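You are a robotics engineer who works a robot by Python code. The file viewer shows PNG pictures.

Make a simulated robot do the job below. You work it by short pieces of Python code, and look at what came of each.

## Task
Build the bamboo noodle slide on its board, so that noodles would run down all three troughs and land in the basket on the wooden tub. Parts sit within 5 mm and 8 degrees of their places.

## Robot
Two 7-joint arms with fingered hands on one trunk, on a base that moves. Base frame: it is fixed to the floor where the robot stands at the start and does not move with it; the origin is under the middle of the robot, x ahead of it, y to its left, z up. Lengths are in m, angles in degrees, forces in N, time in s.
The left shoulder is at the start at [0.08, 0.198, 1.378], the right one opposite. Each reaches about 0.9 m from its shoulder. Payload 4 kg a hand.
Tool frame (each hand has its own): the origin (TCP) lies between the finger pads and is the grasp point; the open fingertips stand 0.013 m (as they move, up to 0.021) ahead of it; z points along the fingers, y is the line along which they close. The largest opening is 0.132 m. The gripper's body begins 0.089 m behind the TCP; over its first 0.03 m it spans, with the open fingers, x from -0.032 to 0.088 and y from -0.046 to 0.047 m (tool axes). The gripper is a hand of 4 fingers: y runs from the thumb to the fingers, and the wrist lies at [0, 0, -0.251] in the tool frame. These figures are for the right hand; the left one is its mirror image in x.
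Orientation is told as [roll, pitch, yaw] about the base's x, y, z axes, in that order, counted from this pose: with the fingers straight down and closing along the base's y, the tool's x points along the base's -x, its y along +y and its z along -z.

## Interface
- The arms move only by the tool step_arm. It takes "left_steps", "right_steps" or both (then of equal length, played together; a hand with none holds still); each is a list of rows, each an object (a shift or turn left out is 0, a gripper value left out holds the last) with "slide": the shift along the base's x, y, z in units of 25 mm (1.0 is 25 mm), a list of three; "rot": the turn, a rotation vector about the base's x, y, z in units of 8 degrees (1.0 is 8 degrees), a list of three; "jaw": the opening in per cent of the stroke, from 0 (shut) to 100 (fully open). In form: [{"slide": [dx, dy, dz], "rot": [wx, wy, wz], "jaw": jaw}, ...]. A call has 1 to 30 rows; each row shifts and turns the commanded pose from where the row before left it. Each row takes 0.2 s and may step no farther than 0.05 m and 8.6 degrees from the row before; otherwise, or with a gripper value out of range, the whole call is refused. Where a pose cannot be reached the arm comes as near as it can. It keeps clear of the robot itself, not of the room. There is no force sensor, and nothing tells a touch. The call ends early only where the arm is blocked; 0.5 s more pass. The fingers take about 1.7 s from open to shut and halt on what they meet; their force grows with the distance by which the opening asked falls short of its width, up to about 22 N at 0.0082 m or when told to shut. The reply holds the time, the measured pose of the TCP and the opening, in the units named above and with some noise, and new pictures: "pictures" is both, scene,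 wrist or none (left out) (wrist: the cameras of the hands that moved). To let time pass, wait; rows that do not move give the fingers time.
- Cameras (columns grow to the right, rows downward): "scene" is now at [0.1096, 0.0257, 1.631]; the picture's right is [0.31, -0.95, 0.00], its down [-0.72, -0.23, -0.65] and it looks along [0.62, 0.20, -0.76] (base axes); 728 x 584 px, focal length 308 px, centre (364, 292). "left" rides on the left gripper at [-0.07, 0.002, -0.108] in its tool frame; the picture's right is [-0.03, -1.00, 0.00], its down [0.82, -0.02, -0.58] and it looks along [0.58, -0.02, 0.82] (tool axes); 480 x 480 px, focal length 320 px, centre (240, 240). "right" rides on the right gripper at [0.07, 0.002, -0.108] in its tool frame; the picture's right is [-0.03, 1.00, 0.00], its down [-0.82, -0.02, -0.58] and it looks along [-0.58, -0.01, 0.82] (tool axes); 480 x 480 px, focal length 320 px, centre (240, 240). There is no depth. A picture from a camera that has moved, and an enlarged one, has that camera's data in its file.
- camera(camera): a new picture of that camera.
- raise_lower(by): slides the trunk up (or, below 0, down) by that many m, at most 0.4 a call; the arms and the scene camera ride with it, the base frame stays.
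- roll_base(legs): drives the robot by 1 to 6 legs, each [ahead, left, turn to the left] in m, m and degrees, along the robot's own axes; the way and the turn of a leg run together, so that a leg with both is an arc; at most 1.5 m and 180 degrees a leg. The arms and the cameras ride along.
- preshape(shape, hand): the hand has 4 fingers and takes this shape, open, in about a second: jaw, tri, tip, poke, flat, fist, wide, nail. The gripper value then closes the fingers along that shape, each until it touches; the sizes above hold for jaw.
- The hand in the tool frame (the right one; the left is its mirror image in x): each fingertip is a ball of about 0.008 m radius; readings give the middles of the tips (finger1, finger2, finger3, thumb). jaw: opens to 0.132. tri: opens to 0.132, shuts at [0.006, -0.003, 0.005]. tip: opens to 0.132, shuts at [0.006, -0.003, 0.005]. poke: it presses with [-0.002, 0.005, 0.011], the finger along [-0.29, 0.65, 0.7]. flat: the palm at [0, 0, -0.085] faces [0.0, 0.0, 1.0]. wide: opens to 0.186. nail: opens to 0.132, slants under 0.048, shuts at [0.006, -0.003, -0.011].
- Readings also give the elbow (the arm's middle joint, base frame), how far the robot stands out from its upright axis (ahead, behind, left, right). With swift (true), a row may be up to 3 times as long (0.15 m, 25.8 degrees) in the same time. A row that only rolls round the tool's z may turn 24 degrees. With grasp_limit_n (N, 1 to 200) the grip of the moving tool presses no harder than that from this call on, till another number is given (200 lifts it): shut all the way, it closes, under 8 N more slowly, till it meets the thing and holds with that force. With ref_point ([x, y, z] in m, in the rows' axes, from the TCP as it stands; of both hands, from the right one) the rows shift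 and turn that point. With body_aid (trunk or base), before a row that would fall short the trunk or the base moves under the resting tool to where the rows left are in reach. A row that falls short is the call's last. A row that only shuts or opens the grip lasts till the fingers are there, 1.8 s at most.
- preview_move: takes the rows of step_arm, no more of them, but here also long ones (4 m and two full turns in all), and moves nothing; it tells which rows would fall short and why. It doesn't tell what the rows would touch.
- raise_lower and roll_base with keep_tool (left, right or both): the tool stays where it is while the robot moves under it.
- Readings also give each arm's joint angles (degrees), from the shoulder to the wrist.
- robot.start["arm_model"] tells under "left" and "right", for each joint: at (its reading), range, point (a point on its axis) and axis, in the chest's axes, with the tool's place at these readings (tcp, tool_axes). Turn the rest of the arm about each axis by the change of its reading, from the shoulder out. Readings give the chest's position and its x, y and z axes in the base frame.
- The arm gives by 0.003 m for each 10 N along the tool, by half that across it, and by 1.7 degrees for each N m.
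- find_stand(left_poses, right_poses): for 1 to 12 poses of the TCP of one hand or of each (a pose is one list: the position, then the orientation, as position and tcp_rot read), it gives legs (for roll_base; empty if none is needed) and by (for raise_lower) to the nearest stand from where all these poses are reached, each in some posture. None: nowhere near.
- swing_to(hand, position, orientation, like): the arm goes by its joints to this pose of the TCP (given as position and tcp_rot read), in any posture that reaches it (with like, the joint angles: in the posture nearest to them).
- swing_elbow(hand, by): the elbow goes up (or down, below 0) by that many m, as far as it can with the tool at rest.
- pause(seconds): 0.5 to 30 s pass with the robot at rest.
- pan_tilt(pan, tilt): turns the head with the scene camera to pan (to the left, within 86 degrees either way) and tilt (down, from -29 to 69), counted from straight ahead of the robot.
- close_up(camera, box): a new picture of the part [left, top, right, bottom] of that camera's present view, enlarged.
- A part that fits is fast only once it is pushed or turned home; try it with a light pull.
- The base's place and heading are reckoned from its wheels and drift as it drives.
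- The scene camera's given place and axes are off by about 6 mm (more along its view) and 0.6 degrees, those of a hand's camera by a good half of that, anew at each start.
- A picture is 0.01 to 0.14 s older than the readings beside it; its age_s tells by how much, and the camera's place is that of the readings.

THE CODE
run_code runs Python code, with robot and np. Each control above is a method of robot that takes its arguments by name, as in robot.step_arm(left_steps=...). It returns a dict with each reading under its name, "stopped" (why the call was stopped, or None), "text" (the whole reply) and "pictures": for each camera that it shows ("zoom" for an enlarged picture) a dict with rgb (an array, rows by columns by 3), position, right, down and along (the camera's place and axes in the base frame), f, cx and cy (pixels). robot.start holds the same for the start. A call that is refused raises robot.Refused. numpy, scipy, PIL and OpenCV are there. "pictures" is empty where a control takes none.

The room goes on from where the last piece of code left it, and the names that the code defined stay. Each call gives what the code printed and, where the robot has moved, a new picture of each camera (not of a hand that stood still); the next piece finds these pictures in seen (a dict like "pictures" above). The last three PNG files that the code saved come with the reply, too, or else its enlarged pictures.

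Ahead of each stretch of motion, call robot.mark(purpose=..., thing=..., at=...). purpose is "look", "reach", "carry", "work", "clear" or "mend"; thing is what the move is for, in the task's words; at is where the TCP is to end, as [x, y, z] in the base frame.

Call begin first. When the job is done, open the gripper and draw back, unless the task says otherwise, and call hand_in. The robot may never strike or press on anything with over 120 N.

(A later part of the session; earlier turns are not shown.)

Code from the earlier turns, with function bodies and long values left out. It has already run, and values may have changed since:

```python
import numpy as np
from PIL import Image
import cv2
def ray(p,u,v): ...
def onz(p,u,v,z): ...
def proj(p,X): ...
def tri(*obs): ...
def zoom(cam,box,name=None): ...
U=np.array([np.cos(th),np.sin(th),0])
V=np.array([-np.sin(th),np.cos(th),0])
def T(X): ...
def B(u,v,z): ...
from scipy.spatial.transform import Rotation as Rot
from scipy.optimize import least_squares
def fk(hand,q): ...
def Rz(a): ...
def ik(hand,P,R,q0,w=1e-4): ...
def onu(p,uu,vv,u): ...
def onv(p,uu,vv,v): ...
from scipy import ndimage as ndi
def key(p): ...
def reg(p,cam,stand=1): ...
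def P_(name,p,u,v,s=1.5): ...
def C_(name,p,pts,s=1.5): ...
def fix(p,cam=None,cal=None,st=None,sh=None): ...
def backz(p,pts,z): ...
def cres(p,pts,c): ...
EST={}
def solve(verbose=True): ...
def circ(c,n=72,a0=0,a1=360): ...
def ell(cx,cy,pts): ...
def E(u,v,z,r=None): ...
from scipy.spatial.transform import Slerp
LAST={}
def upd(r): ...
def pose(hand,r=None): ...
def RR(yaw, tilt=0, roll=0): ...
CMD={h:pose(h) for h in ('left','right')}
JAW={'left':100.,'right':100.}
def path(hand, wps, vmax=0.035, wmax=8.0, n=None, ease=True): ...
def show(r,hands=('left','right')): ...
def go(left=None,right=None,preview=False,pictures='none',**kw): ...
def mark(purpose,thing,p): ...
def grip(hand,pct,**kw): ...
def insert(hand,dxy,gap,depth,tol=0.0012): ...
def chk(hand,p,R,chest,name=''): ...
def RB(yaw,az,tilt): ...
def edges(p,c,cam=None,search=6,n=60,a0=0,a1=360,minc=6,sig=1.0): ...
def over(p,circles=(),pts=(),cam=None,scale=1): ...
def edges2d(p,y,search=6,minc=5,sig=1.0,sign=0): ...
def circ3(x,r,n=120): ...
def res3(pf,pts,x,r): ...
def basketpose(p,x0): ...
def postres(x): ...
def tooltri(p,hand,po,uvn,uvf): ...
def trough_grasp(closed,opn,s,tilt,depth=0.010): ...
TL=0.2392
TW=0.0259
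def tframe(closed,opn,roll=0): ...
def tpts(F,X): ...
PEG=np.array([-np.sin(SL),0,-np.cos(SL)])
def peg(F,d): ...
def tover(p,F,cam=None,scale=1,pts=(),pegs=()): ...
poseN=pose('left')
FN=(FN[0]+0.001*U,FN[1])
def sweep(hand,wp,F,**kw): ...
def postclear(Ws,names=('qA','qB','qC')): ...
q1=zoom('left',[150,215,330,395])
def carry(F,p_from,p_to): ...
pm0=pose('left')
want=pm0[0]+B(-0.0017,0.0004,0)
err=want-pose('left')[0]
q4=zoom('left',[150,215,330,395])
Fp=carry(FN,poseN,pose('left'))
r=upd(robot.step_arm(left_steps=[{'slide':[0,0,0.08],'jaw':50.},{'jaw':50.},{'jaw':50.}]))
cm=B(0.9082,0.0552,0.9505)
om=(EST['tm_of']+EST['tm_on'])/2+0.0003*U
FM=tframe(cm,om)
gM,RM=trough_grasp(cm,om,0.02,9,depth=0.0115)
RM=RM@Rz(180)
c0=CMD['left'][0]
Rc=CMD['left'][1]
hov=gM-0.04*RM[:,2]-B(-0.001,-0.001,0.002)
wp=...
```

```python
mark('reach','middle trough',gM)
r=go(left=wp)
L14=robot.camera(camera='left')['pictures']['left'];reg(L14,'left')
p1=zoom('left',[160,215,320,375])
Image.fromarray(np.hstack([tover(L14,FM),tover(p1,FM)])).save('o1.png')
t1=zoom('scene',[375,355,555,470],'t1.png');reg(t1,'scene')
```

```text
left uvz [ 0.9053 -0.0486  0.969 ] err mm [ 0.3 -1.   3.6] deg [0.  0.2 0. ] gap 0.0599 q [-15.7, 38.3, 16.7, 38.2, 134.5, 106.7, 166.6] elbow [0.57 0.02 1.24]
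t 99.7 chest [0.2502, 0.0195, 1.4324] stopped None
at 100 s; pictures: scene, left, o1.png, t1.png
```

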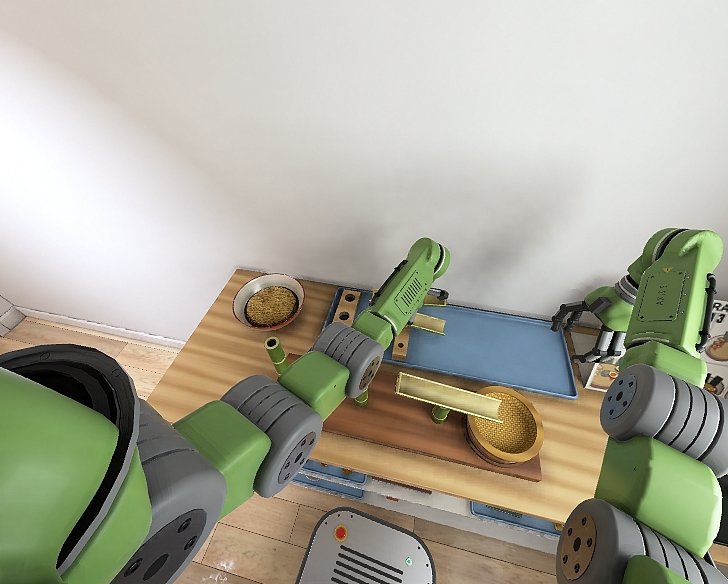

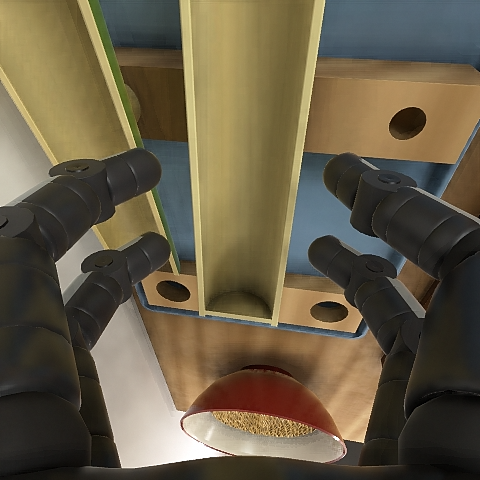

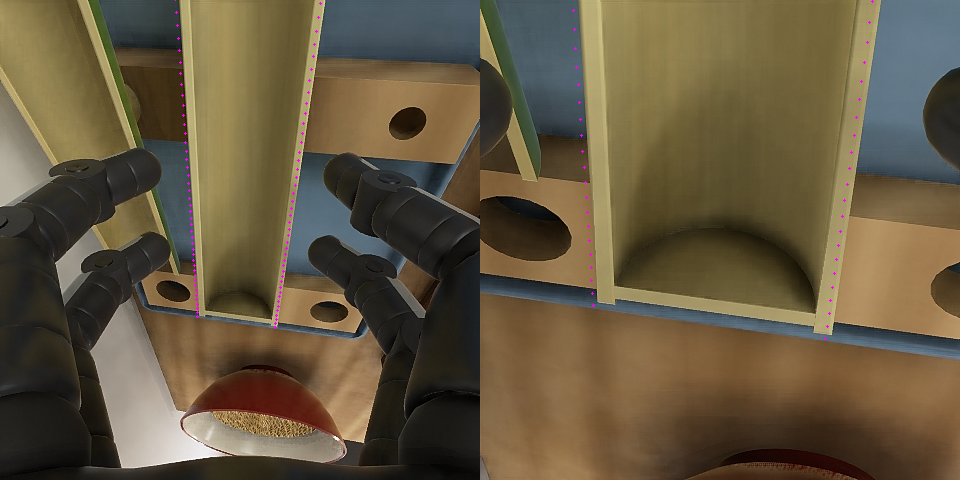

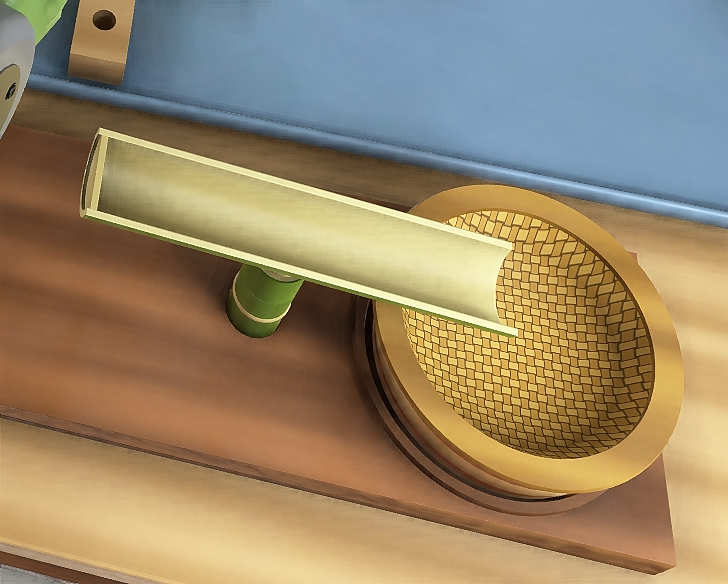

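```python
def fitT(obs,F0,prior=(0.003,0.05)):
    # obs: list of (pic, corner, u, v); corner (sx, sy): sx=+1 closed end
    def mk(x): return F0[0]+x[:3],Rot.from_rotvec(x[3:]).as_matrix()@F0[1]
    def f(x):
        F=mk(x);return np.r_[np.concatenate([(proj(fix(p),tpts(F,[c[0]*TL/2,c[1]*TW,0])[0])-[u,v])/2 for p,c,u,v in obs]),x[:3]/prior[0],x[3:]/prior[1]]
    sol=least_squares(f,np.zeros(6),x_scale=[.001]*3+[.01]*3);F=mk(sol.x)
    e=T(F[1][:,0]);pgd=T(F[1]@PEG)
    print('peg',T(peg(F,0.0115)),'heading',round(np.degrees(np.arctan2(-e[0],e[1])),1),'slope',round(np.degrees(np.arcsin(e[2])),1),'peg lean',np.degrees(pgd[:2]).round(1),'rms',np.sqrt((sol.fun[:-6]**2).mean()).round(2)*2)
    return F
FC=fitT([(t1,(1,-1),100,128),(t1,(1,1),85,214),(t1,(-1,-1),512,243),(t1,(-1,1),517,336)],Fp)
tg=gM-0.0007*U
r=go(left=[(tg-B(-0.0003,-0.001,0.0036),RM)],vmax=0.014)
p4=zoom('left',[150,215,330,395])
r=grip('left',0,grasp_limit_n=16);print(r['left_fingertips']);show(r,['left']);poseM=pose('left')
p5=zoom('left',[150,215,330,395]);reg(p5,'left');reg(p4,'left')
Image.fromarray(np.hstack([tover(p4,FM),tover(p5,FM)])).save('o1.png')
```

```text
peg [ 0.654  -0.1831  0.9738] heading 0.2 slope 8.6 peg lean [ 0.1 -0.4] rms 0.3
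left uvz [ 0.9112 -0.0434  0.9271] err mm [ 1.3 -2.   2.3] deg [-0.2 -0.   0.1] gap 0.0599 q [-14.8, 43.7, 8.1, 33.5, 139.4, 95.8, 172.4] elbow [0.58 0.02 1.24]
t 101.2 chest [0.2499, 0.0194, 1.4324] stopped None
grip 0.0292 t 102.7 [ 0.911  -0.0417  0.9287] None
[[-0.0181, 0.0149, 0.0008], [0.0181, 0.0064, -0.0022], [0.018, -0.0068, -0.002], [-0.0185, -0.0191, 0.0024]]
left uvz [ 0.911  -0.0417  0.9287] err mm [ 1.2 -0.3  3.9] deg [-0.1 -0.   0.1] gap 0.0292 q [-14.8, 43.7, 8.2, 33.5, 139.4, 95.8, 172.3] elbow [0.58 0.02 1.24]
t 102.7 chest [0.2483, 0.0196, 1.4327] stopped None
at 103 s; pictures: scene, left, o1.png
```

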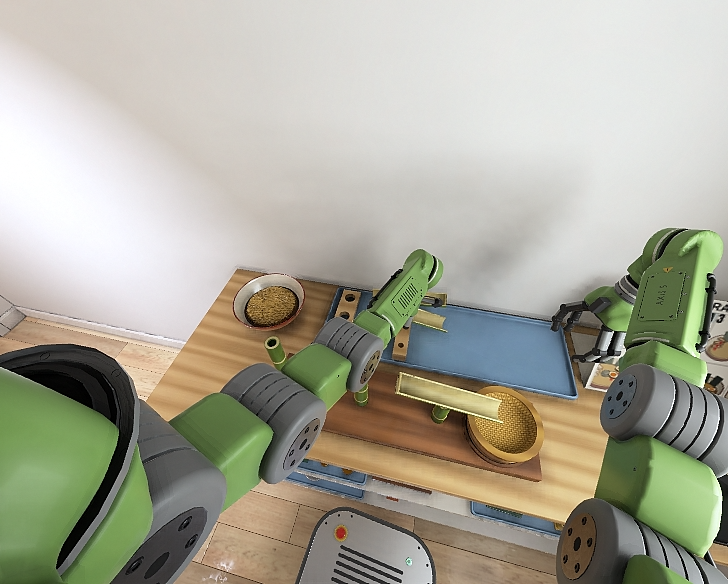

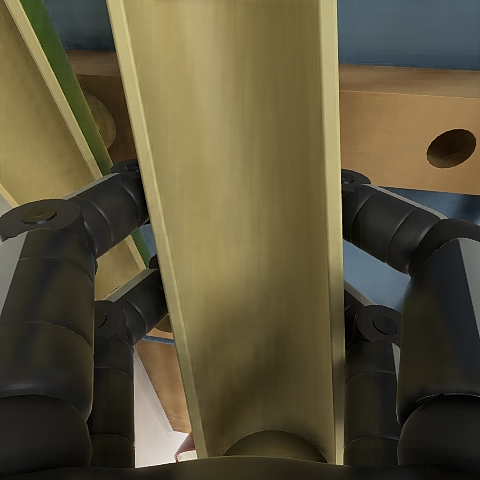

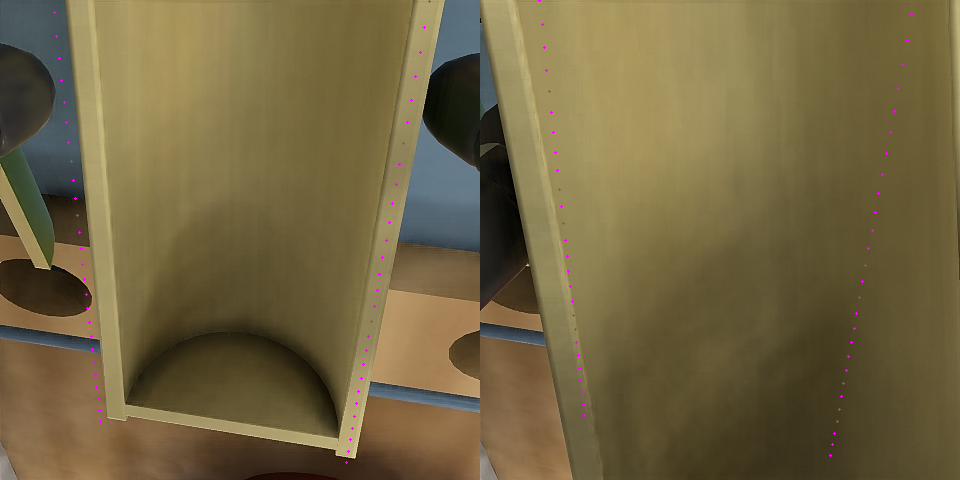

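```python
t2=zoom('scene',[365,270,465,365],'t2.png');reg(t2,'scene')
pr_=robot.camera(camera='right')['pictures']['right'];Image.fromarray(pr_['rgb']).save('o2.png')
print(proj(fix(pr_,'right'),FM[0]))
L15=robot.camera(camera='left')['pictures']['left'];reg(L15,'left')
Image.fromarray(cv2.resize(L15['rgb'],None,fx=2,fy=2,interpolation=cv2.INTER_CUBIC)).save('o1.png')
```

```text
[ 78.211  294.8024]
at 103 s; pictures: t2.png, o2.png, o1.png
```

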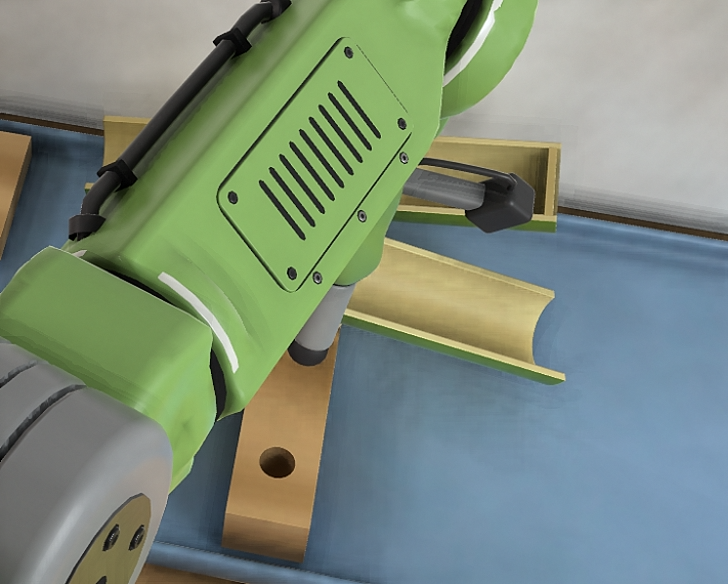

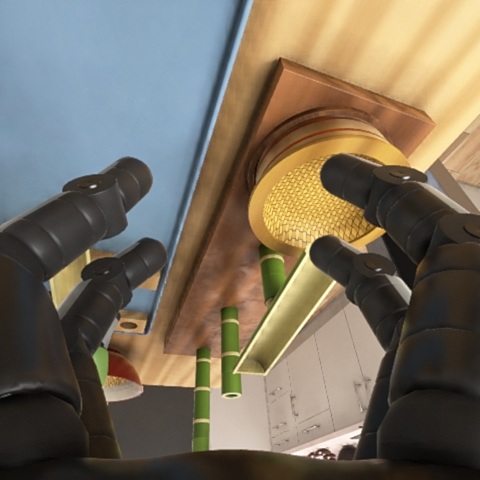

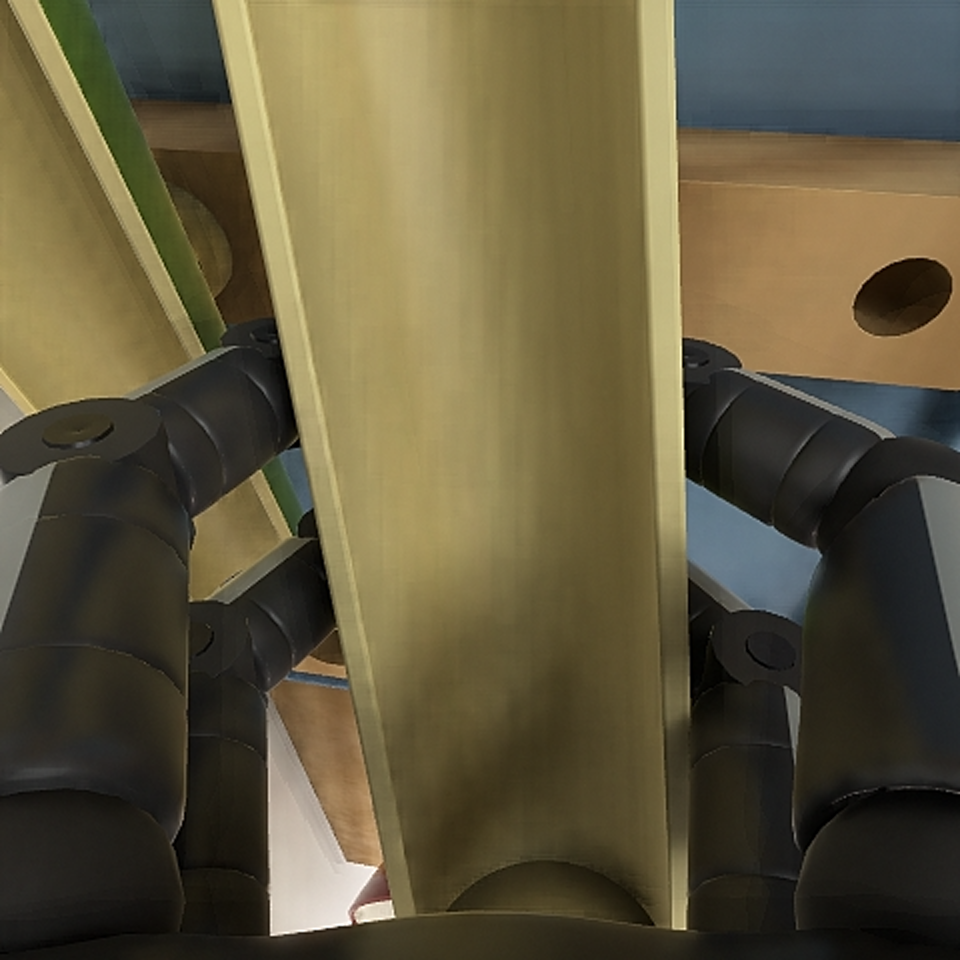

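```python
def linedist(p,F,sy,pts):
    a=tpts(F,[[-0.03,sy*TW,0],[0.03,sy*TW,0]]);pf=fix(p,'left');q=proj(pf,a);d=q[1]-q[0];d/=np.linalg.norm(d)
    pts=np.atleast_2d(np.array(pts,float));return (pts-q[0])@np.array([d[1],-d[0]])
def fitT2(corners,lines,F0,prior=(0.03,0.5),extra=None,quiet=False):
    def mk(x): return F0[0]+x[:3],Rot.from_rotvec(x[3:]).as_matrix()@F0[1]
    def f(x):
        F=mk(x);r=[(proj(fix(p),tpts(F,[c[0]*TL/2,c[1]*TW,0])[0])-[u,v])/s_ for p,c,u,v,s_ in corners]+[linedist(p,F,sy,pts)/s_ for p,sy,pts,s_ in lines]
        if extra: r.append(np.atleast_1d(extra(F)))
        return np.r_[np.concatenate(r),x[:3]/prior[0],x[3:]/prior[1]]
    sol=least_squares(f,np.zeros(6),x_scale=[.001]*3+[.01]*3);F=mk(sol.x)
    e=T(F[1][:,0]);pgd=T(F[1]@PEG);sd=np.sqrt(np.diag(np.linalg.inv(sol.jac.T@sol.jac)))
    if not quiet: print('collar',T(peg(F,0.0115)),'tip',T(peg(F,0.04)),'heading',round(np.degrees(np.arctan2(-e[0],e[1])),1),'slope',round(np.degrees(np.arcsin(e[2])),1),'peg lean',np.degrees(pgd[:2]).round(1),'res',sol.fun[:-6].round(1),'sd',(sd[:3]*1000).round(1),np.degrees(sd[3:]).round(1))
    return F
# trough y axis = z x e : with e along +v it points to -u (near side = +1)
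Fn=fitT2([(t2,(-1,-1),555,291,2),(t2,(-1,1),565,378,2)],[(L15,-1,np.array([(212,0),(398,915)])/2,1),(L15,1,np.array([(674,0),(686,928)])/2,1),(t2,-1,[(385,238)],2),(t2,1,[(347,317)],2)],(FM[0]+[0,0,0.02],FM[1]))
P,R=pose('left');print('in tool: origin',R.T@(Fn[0]-P),'axes',R.T@Fn[1])
Image.fromarray(tover(t2,Fn,pegs=(0.0115,0.04))).save('o2.png');Image.fromarray(tover(L15,Fn,scale=1.5)).save('o1.png')
```

```text
collar [ 0.9082 -0.0655  0.9169] tip [ 0.9088 -0.0578  0.8895] heading 11.9 slope 24.2 peg lean [ 1.3 15.6] res [-0.3 -0.8  0.3  0.7 -0.1 -0.   0.   0.   0.1  0.3] sd [0.5 0.7 0.6] [0.7 1.2 0.4]
in tool: origin [-0.0337  0.0011 -0.0286] axes [[ 0.9476 -0.1719 -0.2691]
 [-0.1341 -0.9791  0.1531]
 [-0.2898 -0.109  -0.9509]]
at 103 s; pictures: o2.png, o1.png
```

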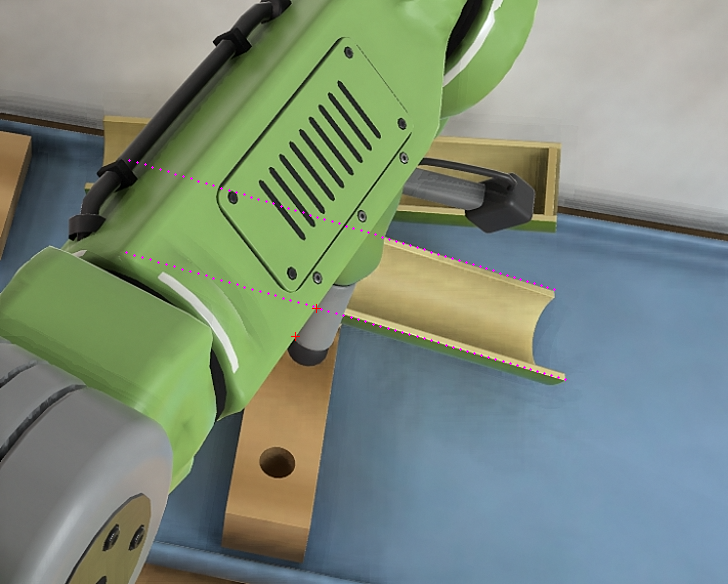

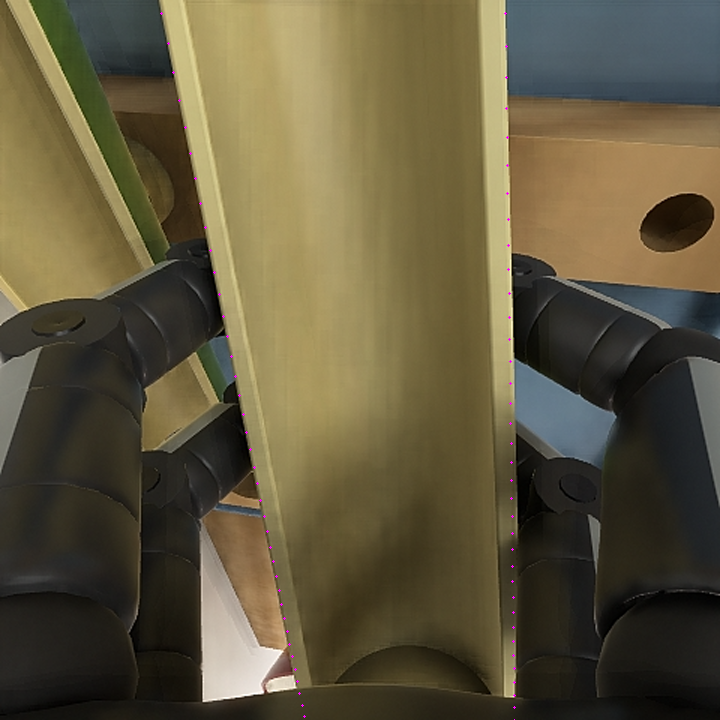

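```python
print('near rack hole',T(onz(fix(t2),277,463,0.894)),T(onz(fix(L15),451,148.5,0.894)),T(onz(fix(L14),407.5,123.5,0.894)))
piv=peg(Fn,0.0375);print('pivot',T(piv))
Ft=FM[1];Qf=Ft@Fn[1].T;rv=Rot.from_matrix(Qf).as_rotvec();print(T(np.degrees(rv)))
hole=B(0.9088,-0.0592,piv[2])
c0,Rc=CMD['left'];pm=pose('left')[0];off=pm-c0
wp=[]
for a in (0.33,0.66,1.0):
    Q=Rot.from_rotvec(rv*a).as_matrix();wp.append((piv+a*(hole-piv)+Q@(pm-piv)-off-[0,0,0.002*a],Q@Rc))
print([T(w[0]) for w in wp])
r_=go(left=wp+[(wp[-1][0]-[0,0,0.012],None)],preview=True)
mark('mend','middle trough',wp[-1][0]-[0,0,0.012])
poseX=pose('left')
if 'every row' in r_['text']:
    r=go(left=wp,wmax=4.0);print(r['left_fingertips'])
    t3=zoom('scene',[365,270,465,365]);reg(t3,'scene');L16=robot.camera(camera='left')['pictures']['left'];reg(L16,'left')
    Fp=carry(Fn,poseX,pose('left'));print(T(peg(Fp,0.0115)),T(peg(Fp,0.04)))
    Image.fromarray(tover(t3,Fp,pegs=(0.0115,0.04))).save('o2.png');Image.fromarray(tover(L16,Fp,scale=2)).save('o1.png')
```

```text
near rack hole [ 0.8309 -0.0597  0.894 ] [ 0.8305 -0.0615  0.894 ] [ 0.8306 -0.0621  0.894 ]
pivot [ 0.9088 -0.0585  0.8919]
[-15.5264   2.6636  -9.9564]
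[array([ 0.9115, -0.0386,  0.9224]), array([ 0.9132, -0.036 ,  0.9198]), array([ 0.9152, -0.0337,  0.9168])]
4 rows: every row is in reach
left fingertips at the last pose, as now bent (base frame): [[0.877, 0.305, 0.91], [0.859, 0.338, 0.908], [0.847, 0.335, 0.906], [0.845, 0.296, 0.905]]
left uvz [ 0.914  -0.0347  0.9193] err mm [-1.2 -1.   2.5] deg [-0.   0.  -0.2] gap 0.0083 q [-6.6, 41.3, 8.8, 35.9, 158.4, 93.3, 153.8] elbow [0.59 0.06 1.23]
t 104.4 chest [0.2492, 0.0186, 1.4327] stopped None
[[-0.0185, 0.0051, 0.0018], [0.0181, 0.0054, 0.0027], [0.0179, -0.0051, 0.002], [-0.0193, -0.0067, 0.0026]]
[ 0.9063 -0.0598  0.9144] [ 0.9063 -0.0598  0.8859]
at 104 s; pictures: scene, left, o2.png, o1.png
```

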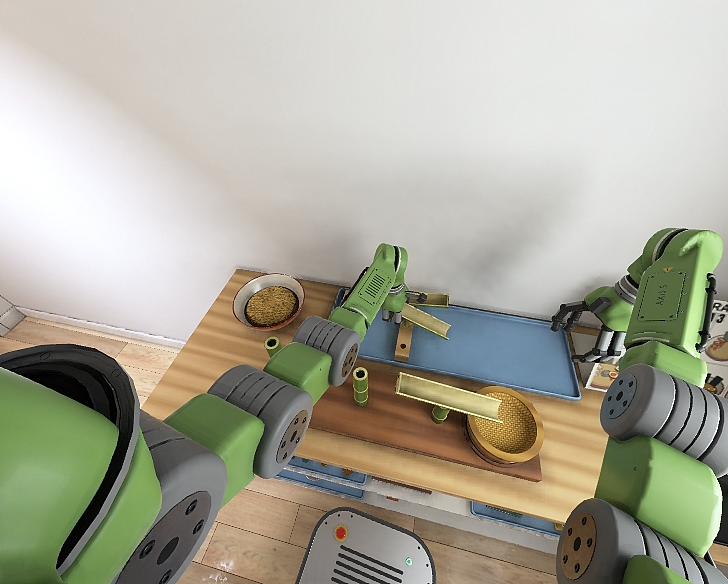

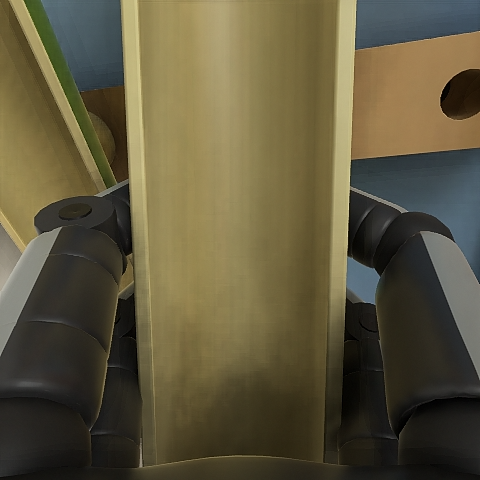

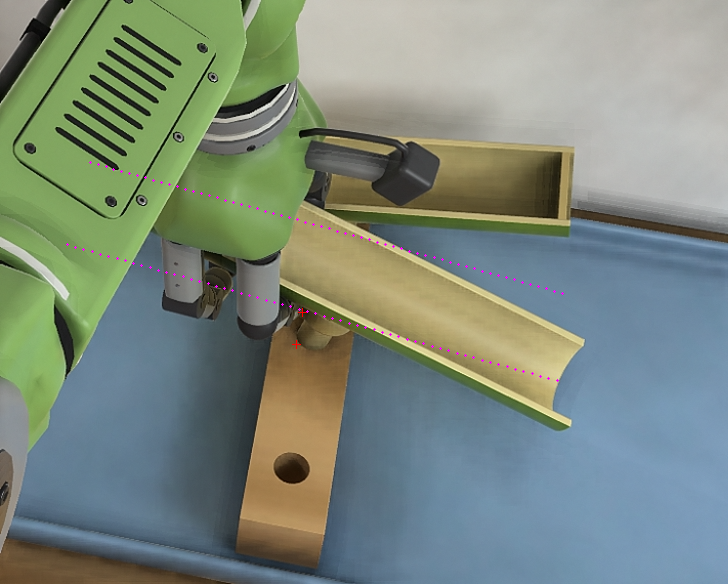

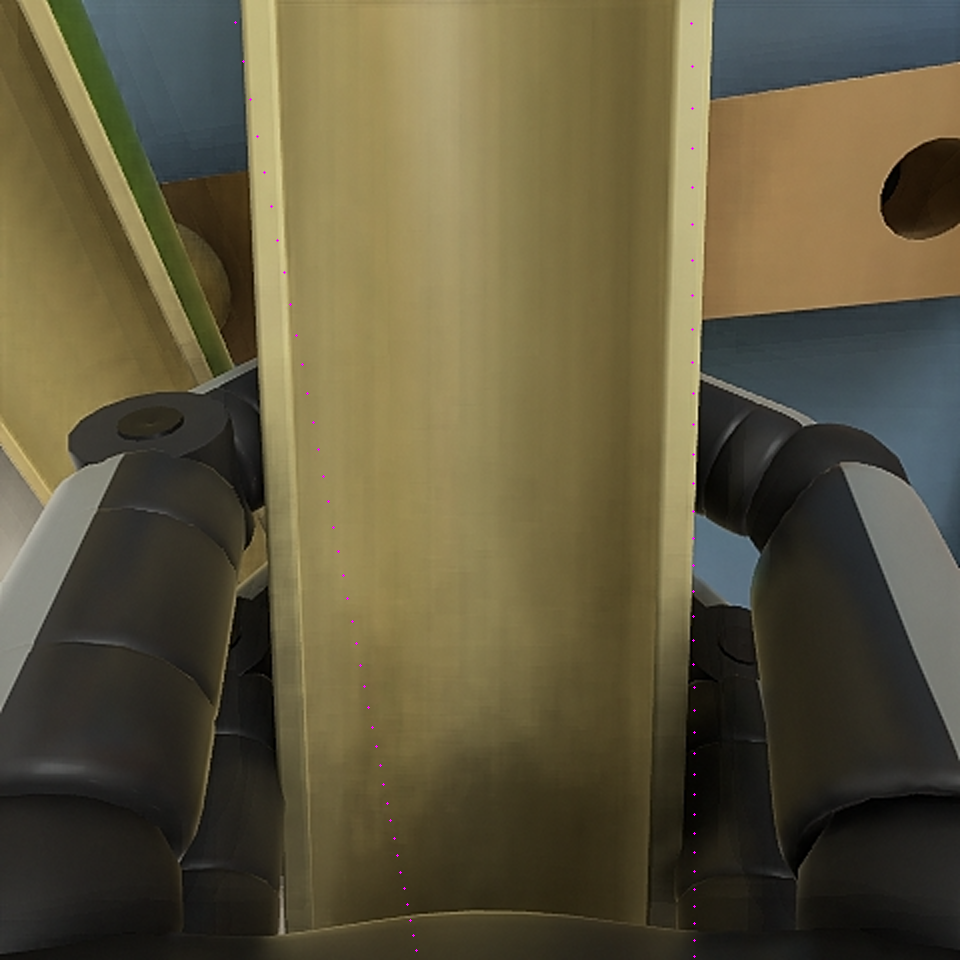

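```python
t4=zoom('scene',[385,300,435,340],'t4.png')
Fn2=fitT2([(t3,(-1,-1),585,341,2),(t3,(-1,1),571,425,2)],[(L16,-1,np.array([(242,0),(286,930)])/2,1),(L16,1,np.array([(712,0),(680,925)])/2,1),(t3,-1,[(305,203)],2),(t3,1,[(281,281)],2)],Fn)
P,R=pose('left');print('in tool: origin',R.T@(Fn2[0]-P),'axes',R.T@Fn2[1])
print('low end bottom',T(tpts(Fn2,[-TL/2,0,-TW])[0]),'high end',T(tpts(Fn2,[TL/2,0,0])[0]),'origin',T(Fn2[0]))
Image.fromarray(tover(t4,Fn2,pegs=(0.0115,0.04))).save('o2.png')
pr_=robot.camera(camera='right')['pictures']['right'];zoom('right',[30,220,180,370],'o3.png');
```

```text
collar [ 0.9057 -0.0725  0.9186] tip [ 0.9054 -0.0664  0.8908] heading -3.9 slope 21.3 peg lean [-0.6 12.3] res [-0.7 -0.5  0.8  0.2 -0.2  0.1  0.   0.1  0.7 -0.5] sd [0.3 0.7 0.5] [0.6 1.1 0.5]
in tool: origin [-0.0541  0.004  -0.0283] axes [[ 0.8787 -0.1114 -0.4642]
 [-0.0314 -0.9838  0.1768]
 [-0.4763 -0.1408 -0.8679]]
low end bottom [ 0.8983 -0.1862  0.8863] high end [0.9133 0.0267 0.9975] origin [ 0.9058 -0.0845  0.954 ]
at 104 s; pictures: t4.png, o2.png, o3.png
```

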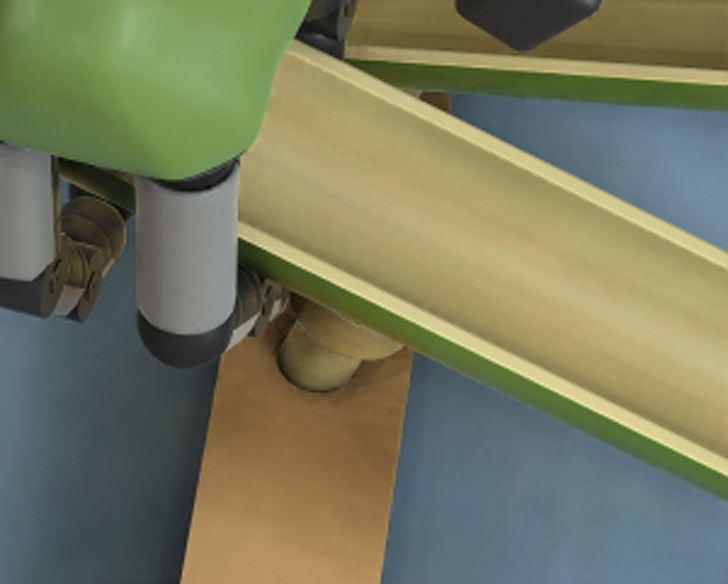

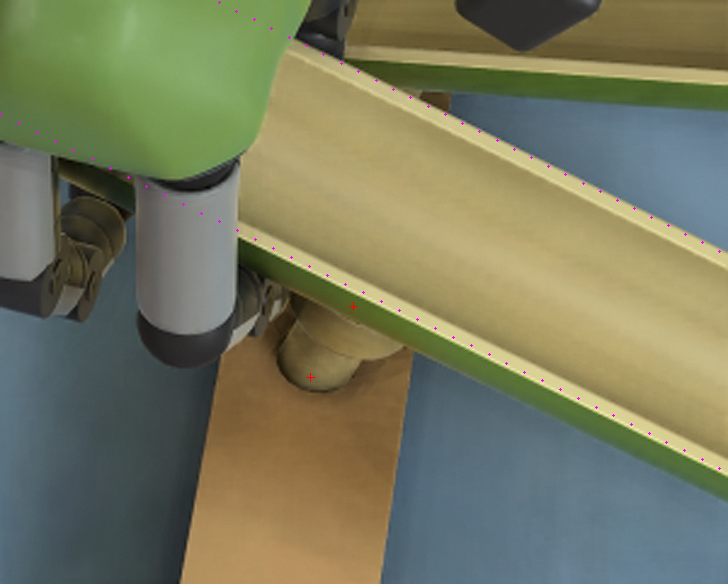

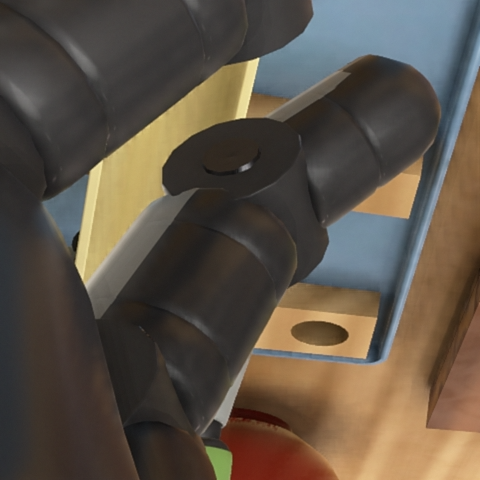

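```python
print('near rack hole now',T(onz(fix(t3),291,467,0.894)))
print('far trough closed corners now',T(onz(fix(t3),574,147,0.9495)),T(onz(fix(t3),570,226,0.9495)),'before',T(onz(fix(t2),561,143,0.9495)),T(onz(fix(t2),557,221,0.9495)))
sN=robot.camera(camera='scene')['pictures']['scene'];t5=zoom('scene',[545,370,605,410])
print('tray corner now');Image.fromarray(np.hstack([t5['rgb']])).save('o3.png');print(proj(fix(t5,'scene'),B(0.7951,-0.5497,0.868)))
r=go(left=[(CMD['left'][0]-0.006*U,None,43)],n=3)
r=grip('left',43)
t6=zoom('scene',[365,270,465,365],'t6.png');reg(t6,'scene')
```

```text
near rack hole now [ 0.8304 -0.0671  0.894 ]
far trough closed corners now [ 1.0134 -0.1798  0.9495] [ 0.9617 -0.1805  0.9495] before [ 1.0146 -0.1727  0.9495] [ 0.9633 -0.1736  0.9495]
tray corner now
[399.0735 378.7506]
left uvz [ 0.9085 -0.0349  0.9195] err mm [-0.6 -1.2  2.7] deg [ 0.1 -0.2  0.1] gap 0.0307 q [-6.8, 38.8, 10.4, 38.1, 157.7, 94.9, 153.5] elbow [0.58 0.06 1.22]
t 105.5 chest [0.2489, 0.0186, 1.4327] stopped None
grip 0.0555 t 106.0 [ 0.9085 -0.0348  0.9196] None
at 106 s; pictures: scene, left, o3.png, t6.png
```

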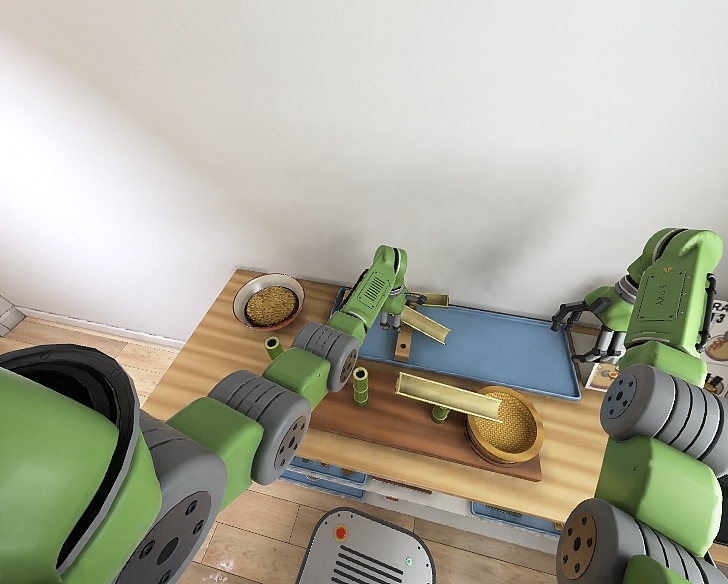

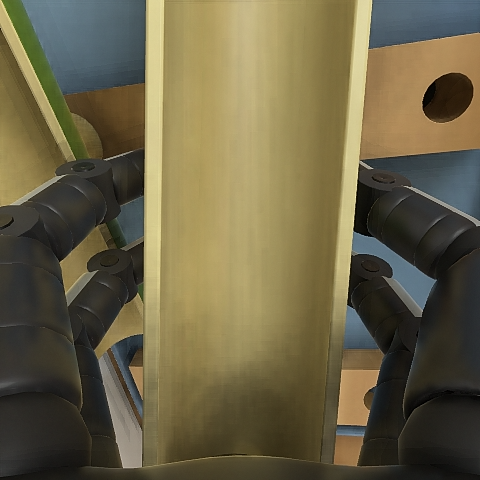

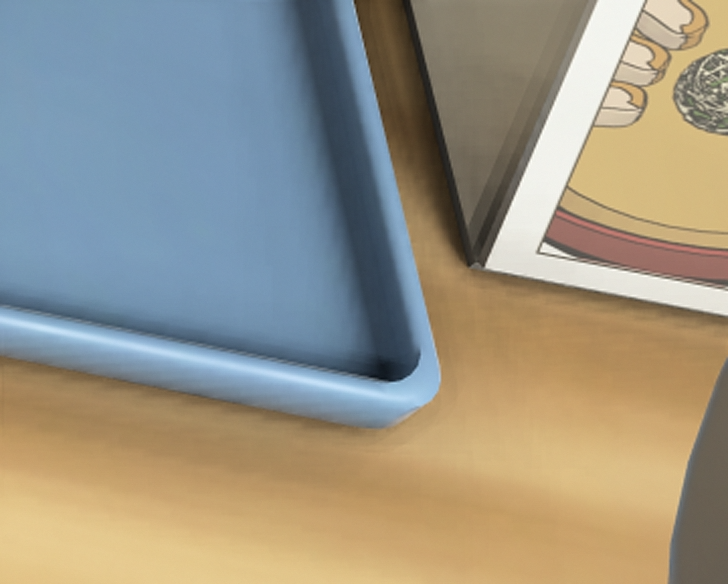

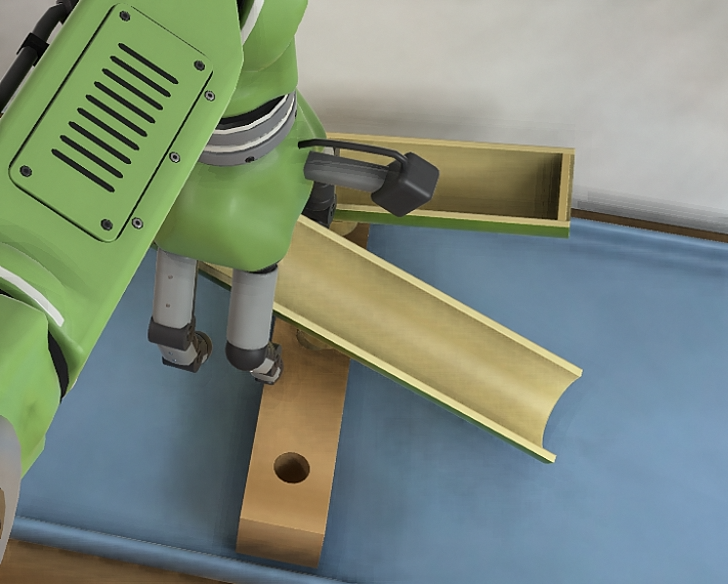

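```python
L17=robot.camera(camera='left')['pictures']['left'];reg(L17,'left')
t7=zoom('scene',[385,305,435,345],'t7.png')
def rimlines(p,F,search=6,n=24,xr=(-TL/2,TL/2),minc=6):
    pf=fix(p,'left');out=[];im=ndi.gaussian_filter(p['rgb'].astype(float),(0.8,0.8,0));H,W=im.shape[:2];ss=np.arange(-search,search+.01,0.25)
    for sy in (-1,1):
        xs=np.linspace(*xr,n);Wp=tpts(F,np.c_[xs,0*xs+sy*TW,0*xs]);ok=(Wp-pf['position'])@pf['along']>0.02;y=proj(pf,Wp[ok]);d=y[-1]-y[0];d/=np.linalg.norm(d);nr=np.array([d[1],-d[0]]);pts=[]
        for q0 in y:
            q=q0+ss[:,None]*nr
            if q.min()<2 or q[:,0].max()>W-3 or q[:,1].max()>H-3: continue
            pr=np.stack([ndi.map_coordinates(im[...,k],[q[:,1]-.5,q[:,0]-.5],order=1) for k in range(3)],1);g=np.linalg.norm(np.gradient(pr,axis=0),axis=1)*4;j=g.argmax()
            if g[j]>minc and 0<j<len(ss)-1: pts.append(q[j])
        out.append(np.array(pts))
    return out
Fn3=fitT2([(t6,(-1,-1),582,371,2),(t6,(-1,1),555,462,2)],[(L17,-1,[(146,0),(142,465)],1),(L17,1,[(372,0),(334,463)],1),(t6,-1,[(302,214)],2),(t6,1,[(273,311)],2)],Fn2)
P,R=pose('left');print('in tool: origin',R.T@(Fn3[0]-P),'axes',R.T@Fn3[1])
print('low end bottom',T(tpts(Fn3,[-TL/2,0,-TW])[0]),'high end',T(tpts(Fn3,[TL/2,0,0])[0]),'origin',T(Fn3[0]))
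Image.fromarray(tover(L17,Fn3,scale=2)).save('o1.png');print(LAST['left_fingertips'])
```

```text
collar [ 0.9021 -0.0716  0.9145] tip [ 0.9075 -0.0659  0.8871] heading -6.6 slope 22.0 peg lean [10.9 11.4] res [ 0.2 -0.3 -0.4  0.6  0.2 -0.  -0.  -0.  -0.8  0.6] sd [0.4 0.7 0.5] [0.6 1.7 0.7]
in tool: origin [-0.0528 -0.0028 -0.0244] axes [[ 0.8774  0.0325 -0.4786]
 [ 0.0184 -0.9992 -0.0341]
 [-0.4794  0.0211 -0.8774]]
low end bottom [ 0.8871 -0.184   0.8807] high end [0.9072 0.0272 0.9941] origin [ 0.8945 -0.0829  0.9492]
[[-0.018, 0.0353, 0.0049], [0.0177, 0.0361, 0.0047], [0.0175, -0.0366, 0.005], [-0.0183, -0.0364, 0.0048]]
at 106 s; pictures: t7.png, o1.png
```

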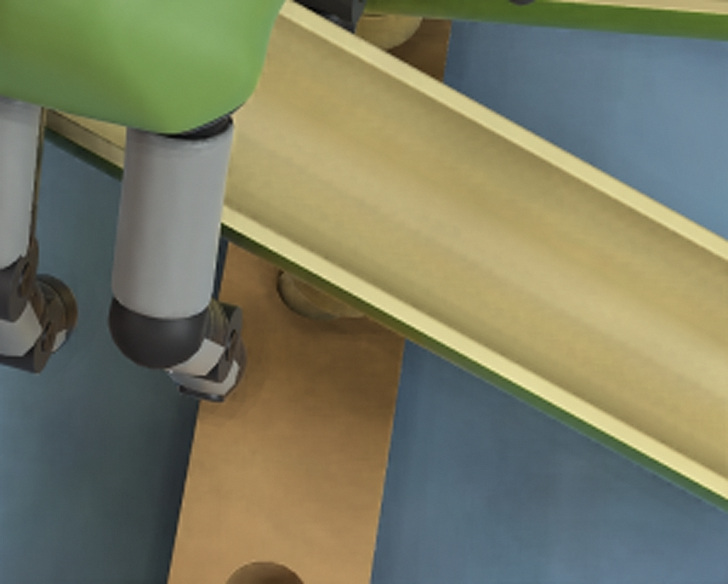

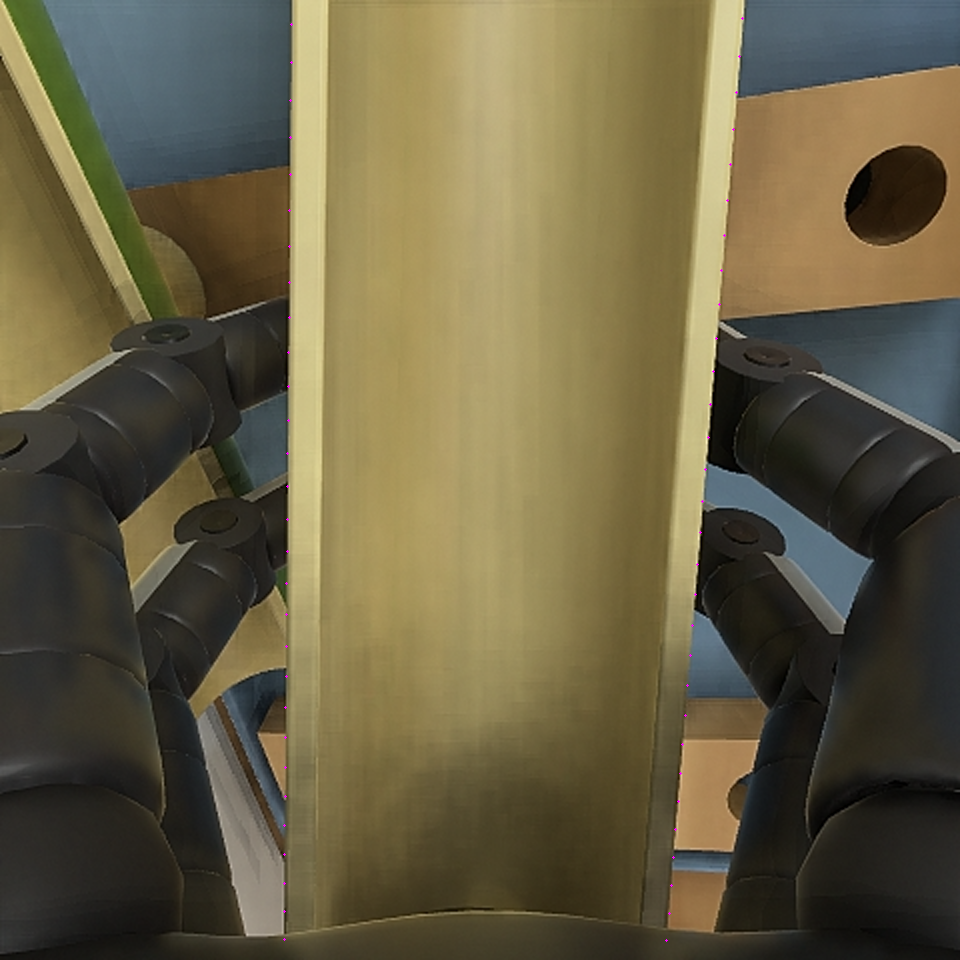

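```python
def grasp_on(F,s,depth,tilt=0,flip=False):
    # tool x to -v (yaw 90) unless flip
    e=F[1][:,0];xt=e*np.sign(e@(-V));zt=-F[1][:,2];zt=Rot.from_rotvec(xt*np.radians(tilt)).as_matrix()@zt
    R=np.c_[xt,np.cross(zt,xt),zt]
    return F[0]+s*e+(depth-0.005)*zt,(R@Rz(180) if flip else R)
gM2,RM2=grasp_on(Fn3,0.004,0.007);print(T(gM2),T(RM2[:,2]),T(RM2[:,0]))
c0,Rc=CMD['left'];zt=Rc[:,2];yt=Rc[:,1]
wl=[(c0-0.02*zt-0.0015*yt,None,44),(c0-0.05*zt-0.003*yt,None,58),(c0-0.11*zt-0.003*yt,None,58),(B(0.86,0.12,1.08),RB(245,234,6),50),(B(0.82,0.25,1.09),RB(236,234,14),46)]
hov=gM2-0.055*RM2[:,2]
wr=[(B(0.81,-0.38,1.09),None),(B(0.85,-0.24,1.06),Slerp([0,1],Rot.from_matrix([CMD['right'][1],RM2]))(0.6).as_matrix()),(hov,RM2,36)]
r_=go(left=wl,right=wr,preview=True,vmax=0.028)
chk('right',gM2,RM2,1.43,'grip')
Fb=(np.r_[EST['qB'][:2],1.0354+0.0372+0.0285+0.012]-0.004*V,FM[1]);gb,Rb_=grasp_on(Fb,0.004,0.007);chk('right',gb,Rb_,1.43,'place')
```

```text
[ 0.8953 -0.0785  0.9489] [ 0.2095  0.3481 -0.9138] [-0.1067 -0.9208 -0.3752]
16 rows: every row is in reach
left fingertips at the last pose, as now bent (base frame): [[0.692, 0.519, 1.092], [0.7, 0.553, 1.083], [0.629, 0.567, 1.084], [0.622, 0.533, 1.093]]
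right fingertips at the last pose, as now bent (base frame): [[0.821, 0.227, 0.981], [0.812, 0.26, 0.995], [0.887, 0.276, 1.007], [0.897, 0.245, 0.993]]
grip right [ 0.895 -0.079  0.949] 1.43 err 0.0197 len 0.603 [-19.  47. -12.  61. 163.  95.  -6.] elbow [ 0.54 -0.22  1.2 ]
place right [0.652 0.018 1.112] 1.43 err 0.0000 len 0.446 [-41.  -0.  65.  59. 115. 163. -33.] elbow [ 0.43 -0.18  1.22]
at 106 s; pictures: scene
```

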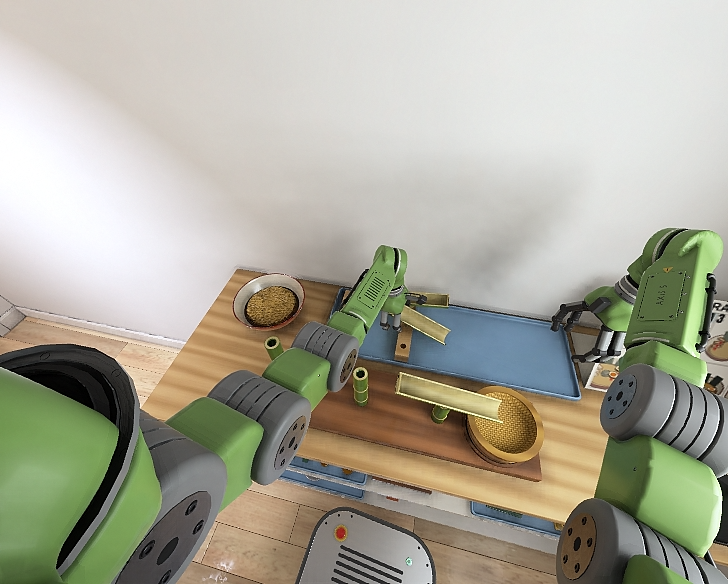

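```python
r_=go(left=wl,right=wr+[(gM2,RM2)],preview=True,vmax=0.028)
for ch in (1.43,1.40,1.38,1.36):
    chk('right',gM2,RM2,ch,'grip')
for ch in (1.40,1.38): chk('right',gb,Rb_,ch,'place')
for tl in (-4,):
    g_,R_=grasp_on(Fn3,0.004,0.007,tl);chk('right',g_,R_,1.43,'tilt%d'%tl)
R_=Rot.from_rotvec(RM2[:,1]*np.radians(5)).as_matrix()@RM2;print(T(R_[:,2]));chk('right',gM2,R_,1.43,'less roll')
```

```text
16 rows: right hand would fall short: row 14, 15, 16 (row 14: joint 5 at its end (1 is at the shoulder); short by 0.017 m and 0.0 degrees; another posture of the arm reaches the last pose; with body_aid the robot looks for a place from which the rows are in reach)
left fingertips at the last pose, as now bent (base frame): [[0.692, 0.519, 1.092], [0.7, 0.553, 1.083], [0.629, 0.567, 1.084], [0.622, 0.533, 1.093]]
right fingertips at the last pose, as now bent (base frame): [[0.824, 0.25, 0.931], [0.815, 0.282, 0.945], [0.89, 0.298, 0.957], [0.9, 0.267, 0.943]]
grip right [ 0.895 -0.079  0.949] 1.43 err 0.0197 len 0.603 [-19.  47. -12.  61. 163.  95.  -6.] elbow [ 0.54 -0.22  1.2 ]
grip right [ 0.895 -0.079  0.949] 1.4 err 0.0111 len 0.596 [-18.  47. -12.  65. 163. 101.  -8.] elbow [ 0.54 -0.22  1.17]
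grip right [ 0.895 -0.079  0.949] 1.38 err 0.0056 len 0.591 [-18.  48. -12.  67. 163. 104. -10.] elbow [ 0.54 -0.23  1.15]
grip right [ 0.895 -0.079  0.949] 1.36 err 0.0001 len 0.586 [-17.  48. -12.  69. 163. 107. -12.] elbow [ 0.55 -0.23  1.13]
place right [0.652 0.018 1.112] 1.4 err 0.0000 len 0.442 [-41.  -2.  76.  49. 115. 163. -33.] elbow [ 0.43 -0.18  1.22]
place right [0.652 0.018 1.112] 1.38 err 0.0000 len 0.441 [-41.  -2.  83.  42. 115. 163. -33.] elbow [ 0.43 -0.18  1.22]
tilt-4 right [ 0.895 -0.078  0.949] 1.43 err 0.0229 len 0.613 [-19.  50. -12.  56. 163.  97.  -8.] elbow [ 0.55 -0.22  1.21]
[ 0.1994  0.2665 -0.943 ]
less roll right [ 0.895 -0.079  0.949] 1.43 err 0.0046 len 0.613 [-20.  49. -12.  56. 163.  93.  -5.] elbow [ 0.55 -0.22  1.21]
at 106 s; pictures: scene
```

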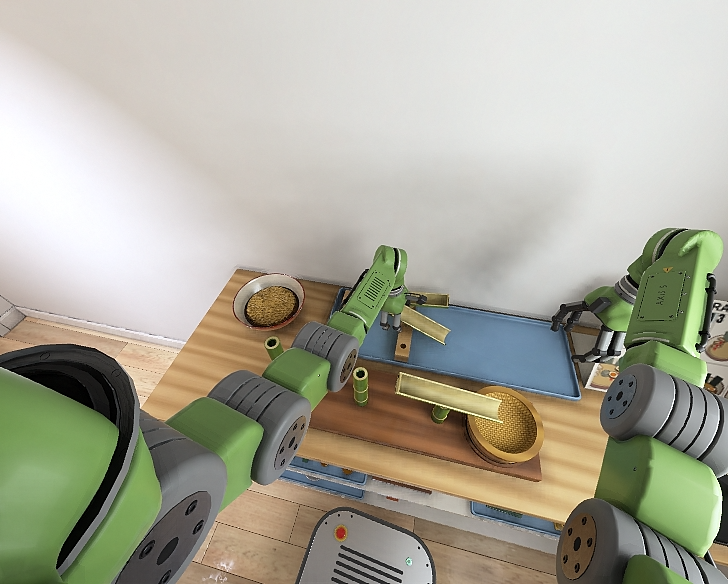

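```python
RM2b=Rot.from_rotvec(RM2[:,1]*np.radians(2)).as_matrix()@RM2
hov=gM2-0.05*RM2b[:,2]
wl=[(c0-0.02*zt-0.0015*yt,None,44),(c0-0.05*zt-0.003*yt,None,58),(c0-0.11*zt-0.003*yt,None,58),(B(0.86,0.12,1.10),RB(245,234,6),50),(B(0.82,0.25,1.14),RB(236,234,14),46)]
wr=[(B(0.81,-0.39,1.10),None),(B(0.85,-0.26,1.09),Slerp([0,1],Rot.from_matrix([CMD['right'][1],RM2b]))(0.6).as_matrix()),(hov+[0,0,0.075],RM2b,34)]
r_=go(left=wl,right=wr,preview=True,vmax=0.026)
mark('mend','middle trough',gM2)
if 'every row' in r_['text']:
    r=go(left=wl,right=wr,vmax=0.026)
    t8=zoom('scene',[365,270,465,365],'t8.png')
```

```text
17 rows: every row is in reach
left fingertips at the last pose, as now bent (base frame): [[0.692, 0.519, 1.142], [0.699, 0.553, 1.133], [0.629, 0.567, 1.134], [0.622, 0.533, 1.143]]
right fingertips at the last pose, as now bent (base frame): [[0.821, 0.231, 1.053], [0.811, 0.263, 1.065], [0.887, 0.28, 1.078], [0.897, 0.248, 1.065]]
left uvz [0.8197 0.2503 1.1424] err mm [-0.3  0.3  2.4] deg [-0.2  0.   0.1] gap 0.0617 q [24.5, 31.3, 65.9, 8.1, 120.1, 158.2, 60.7] elbow [0.57 0.2  1.34]
right uvz [ 0.8869 -0.0942  1.0696] err mm [ 1.9  0.1 -0.6] deg [-0.1 -0.   0. ] gap 0.0628 q [-16.1, 28.8, 32.4, 49.0, 157.5, 115.2, -15.2] elbow [ 0.54 -0.23  1.23]
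t 110.6 chest [0.2472, 0.022, 1.4292] stopped None
at 111 s; pictures: scene, right, left, t8.png
```

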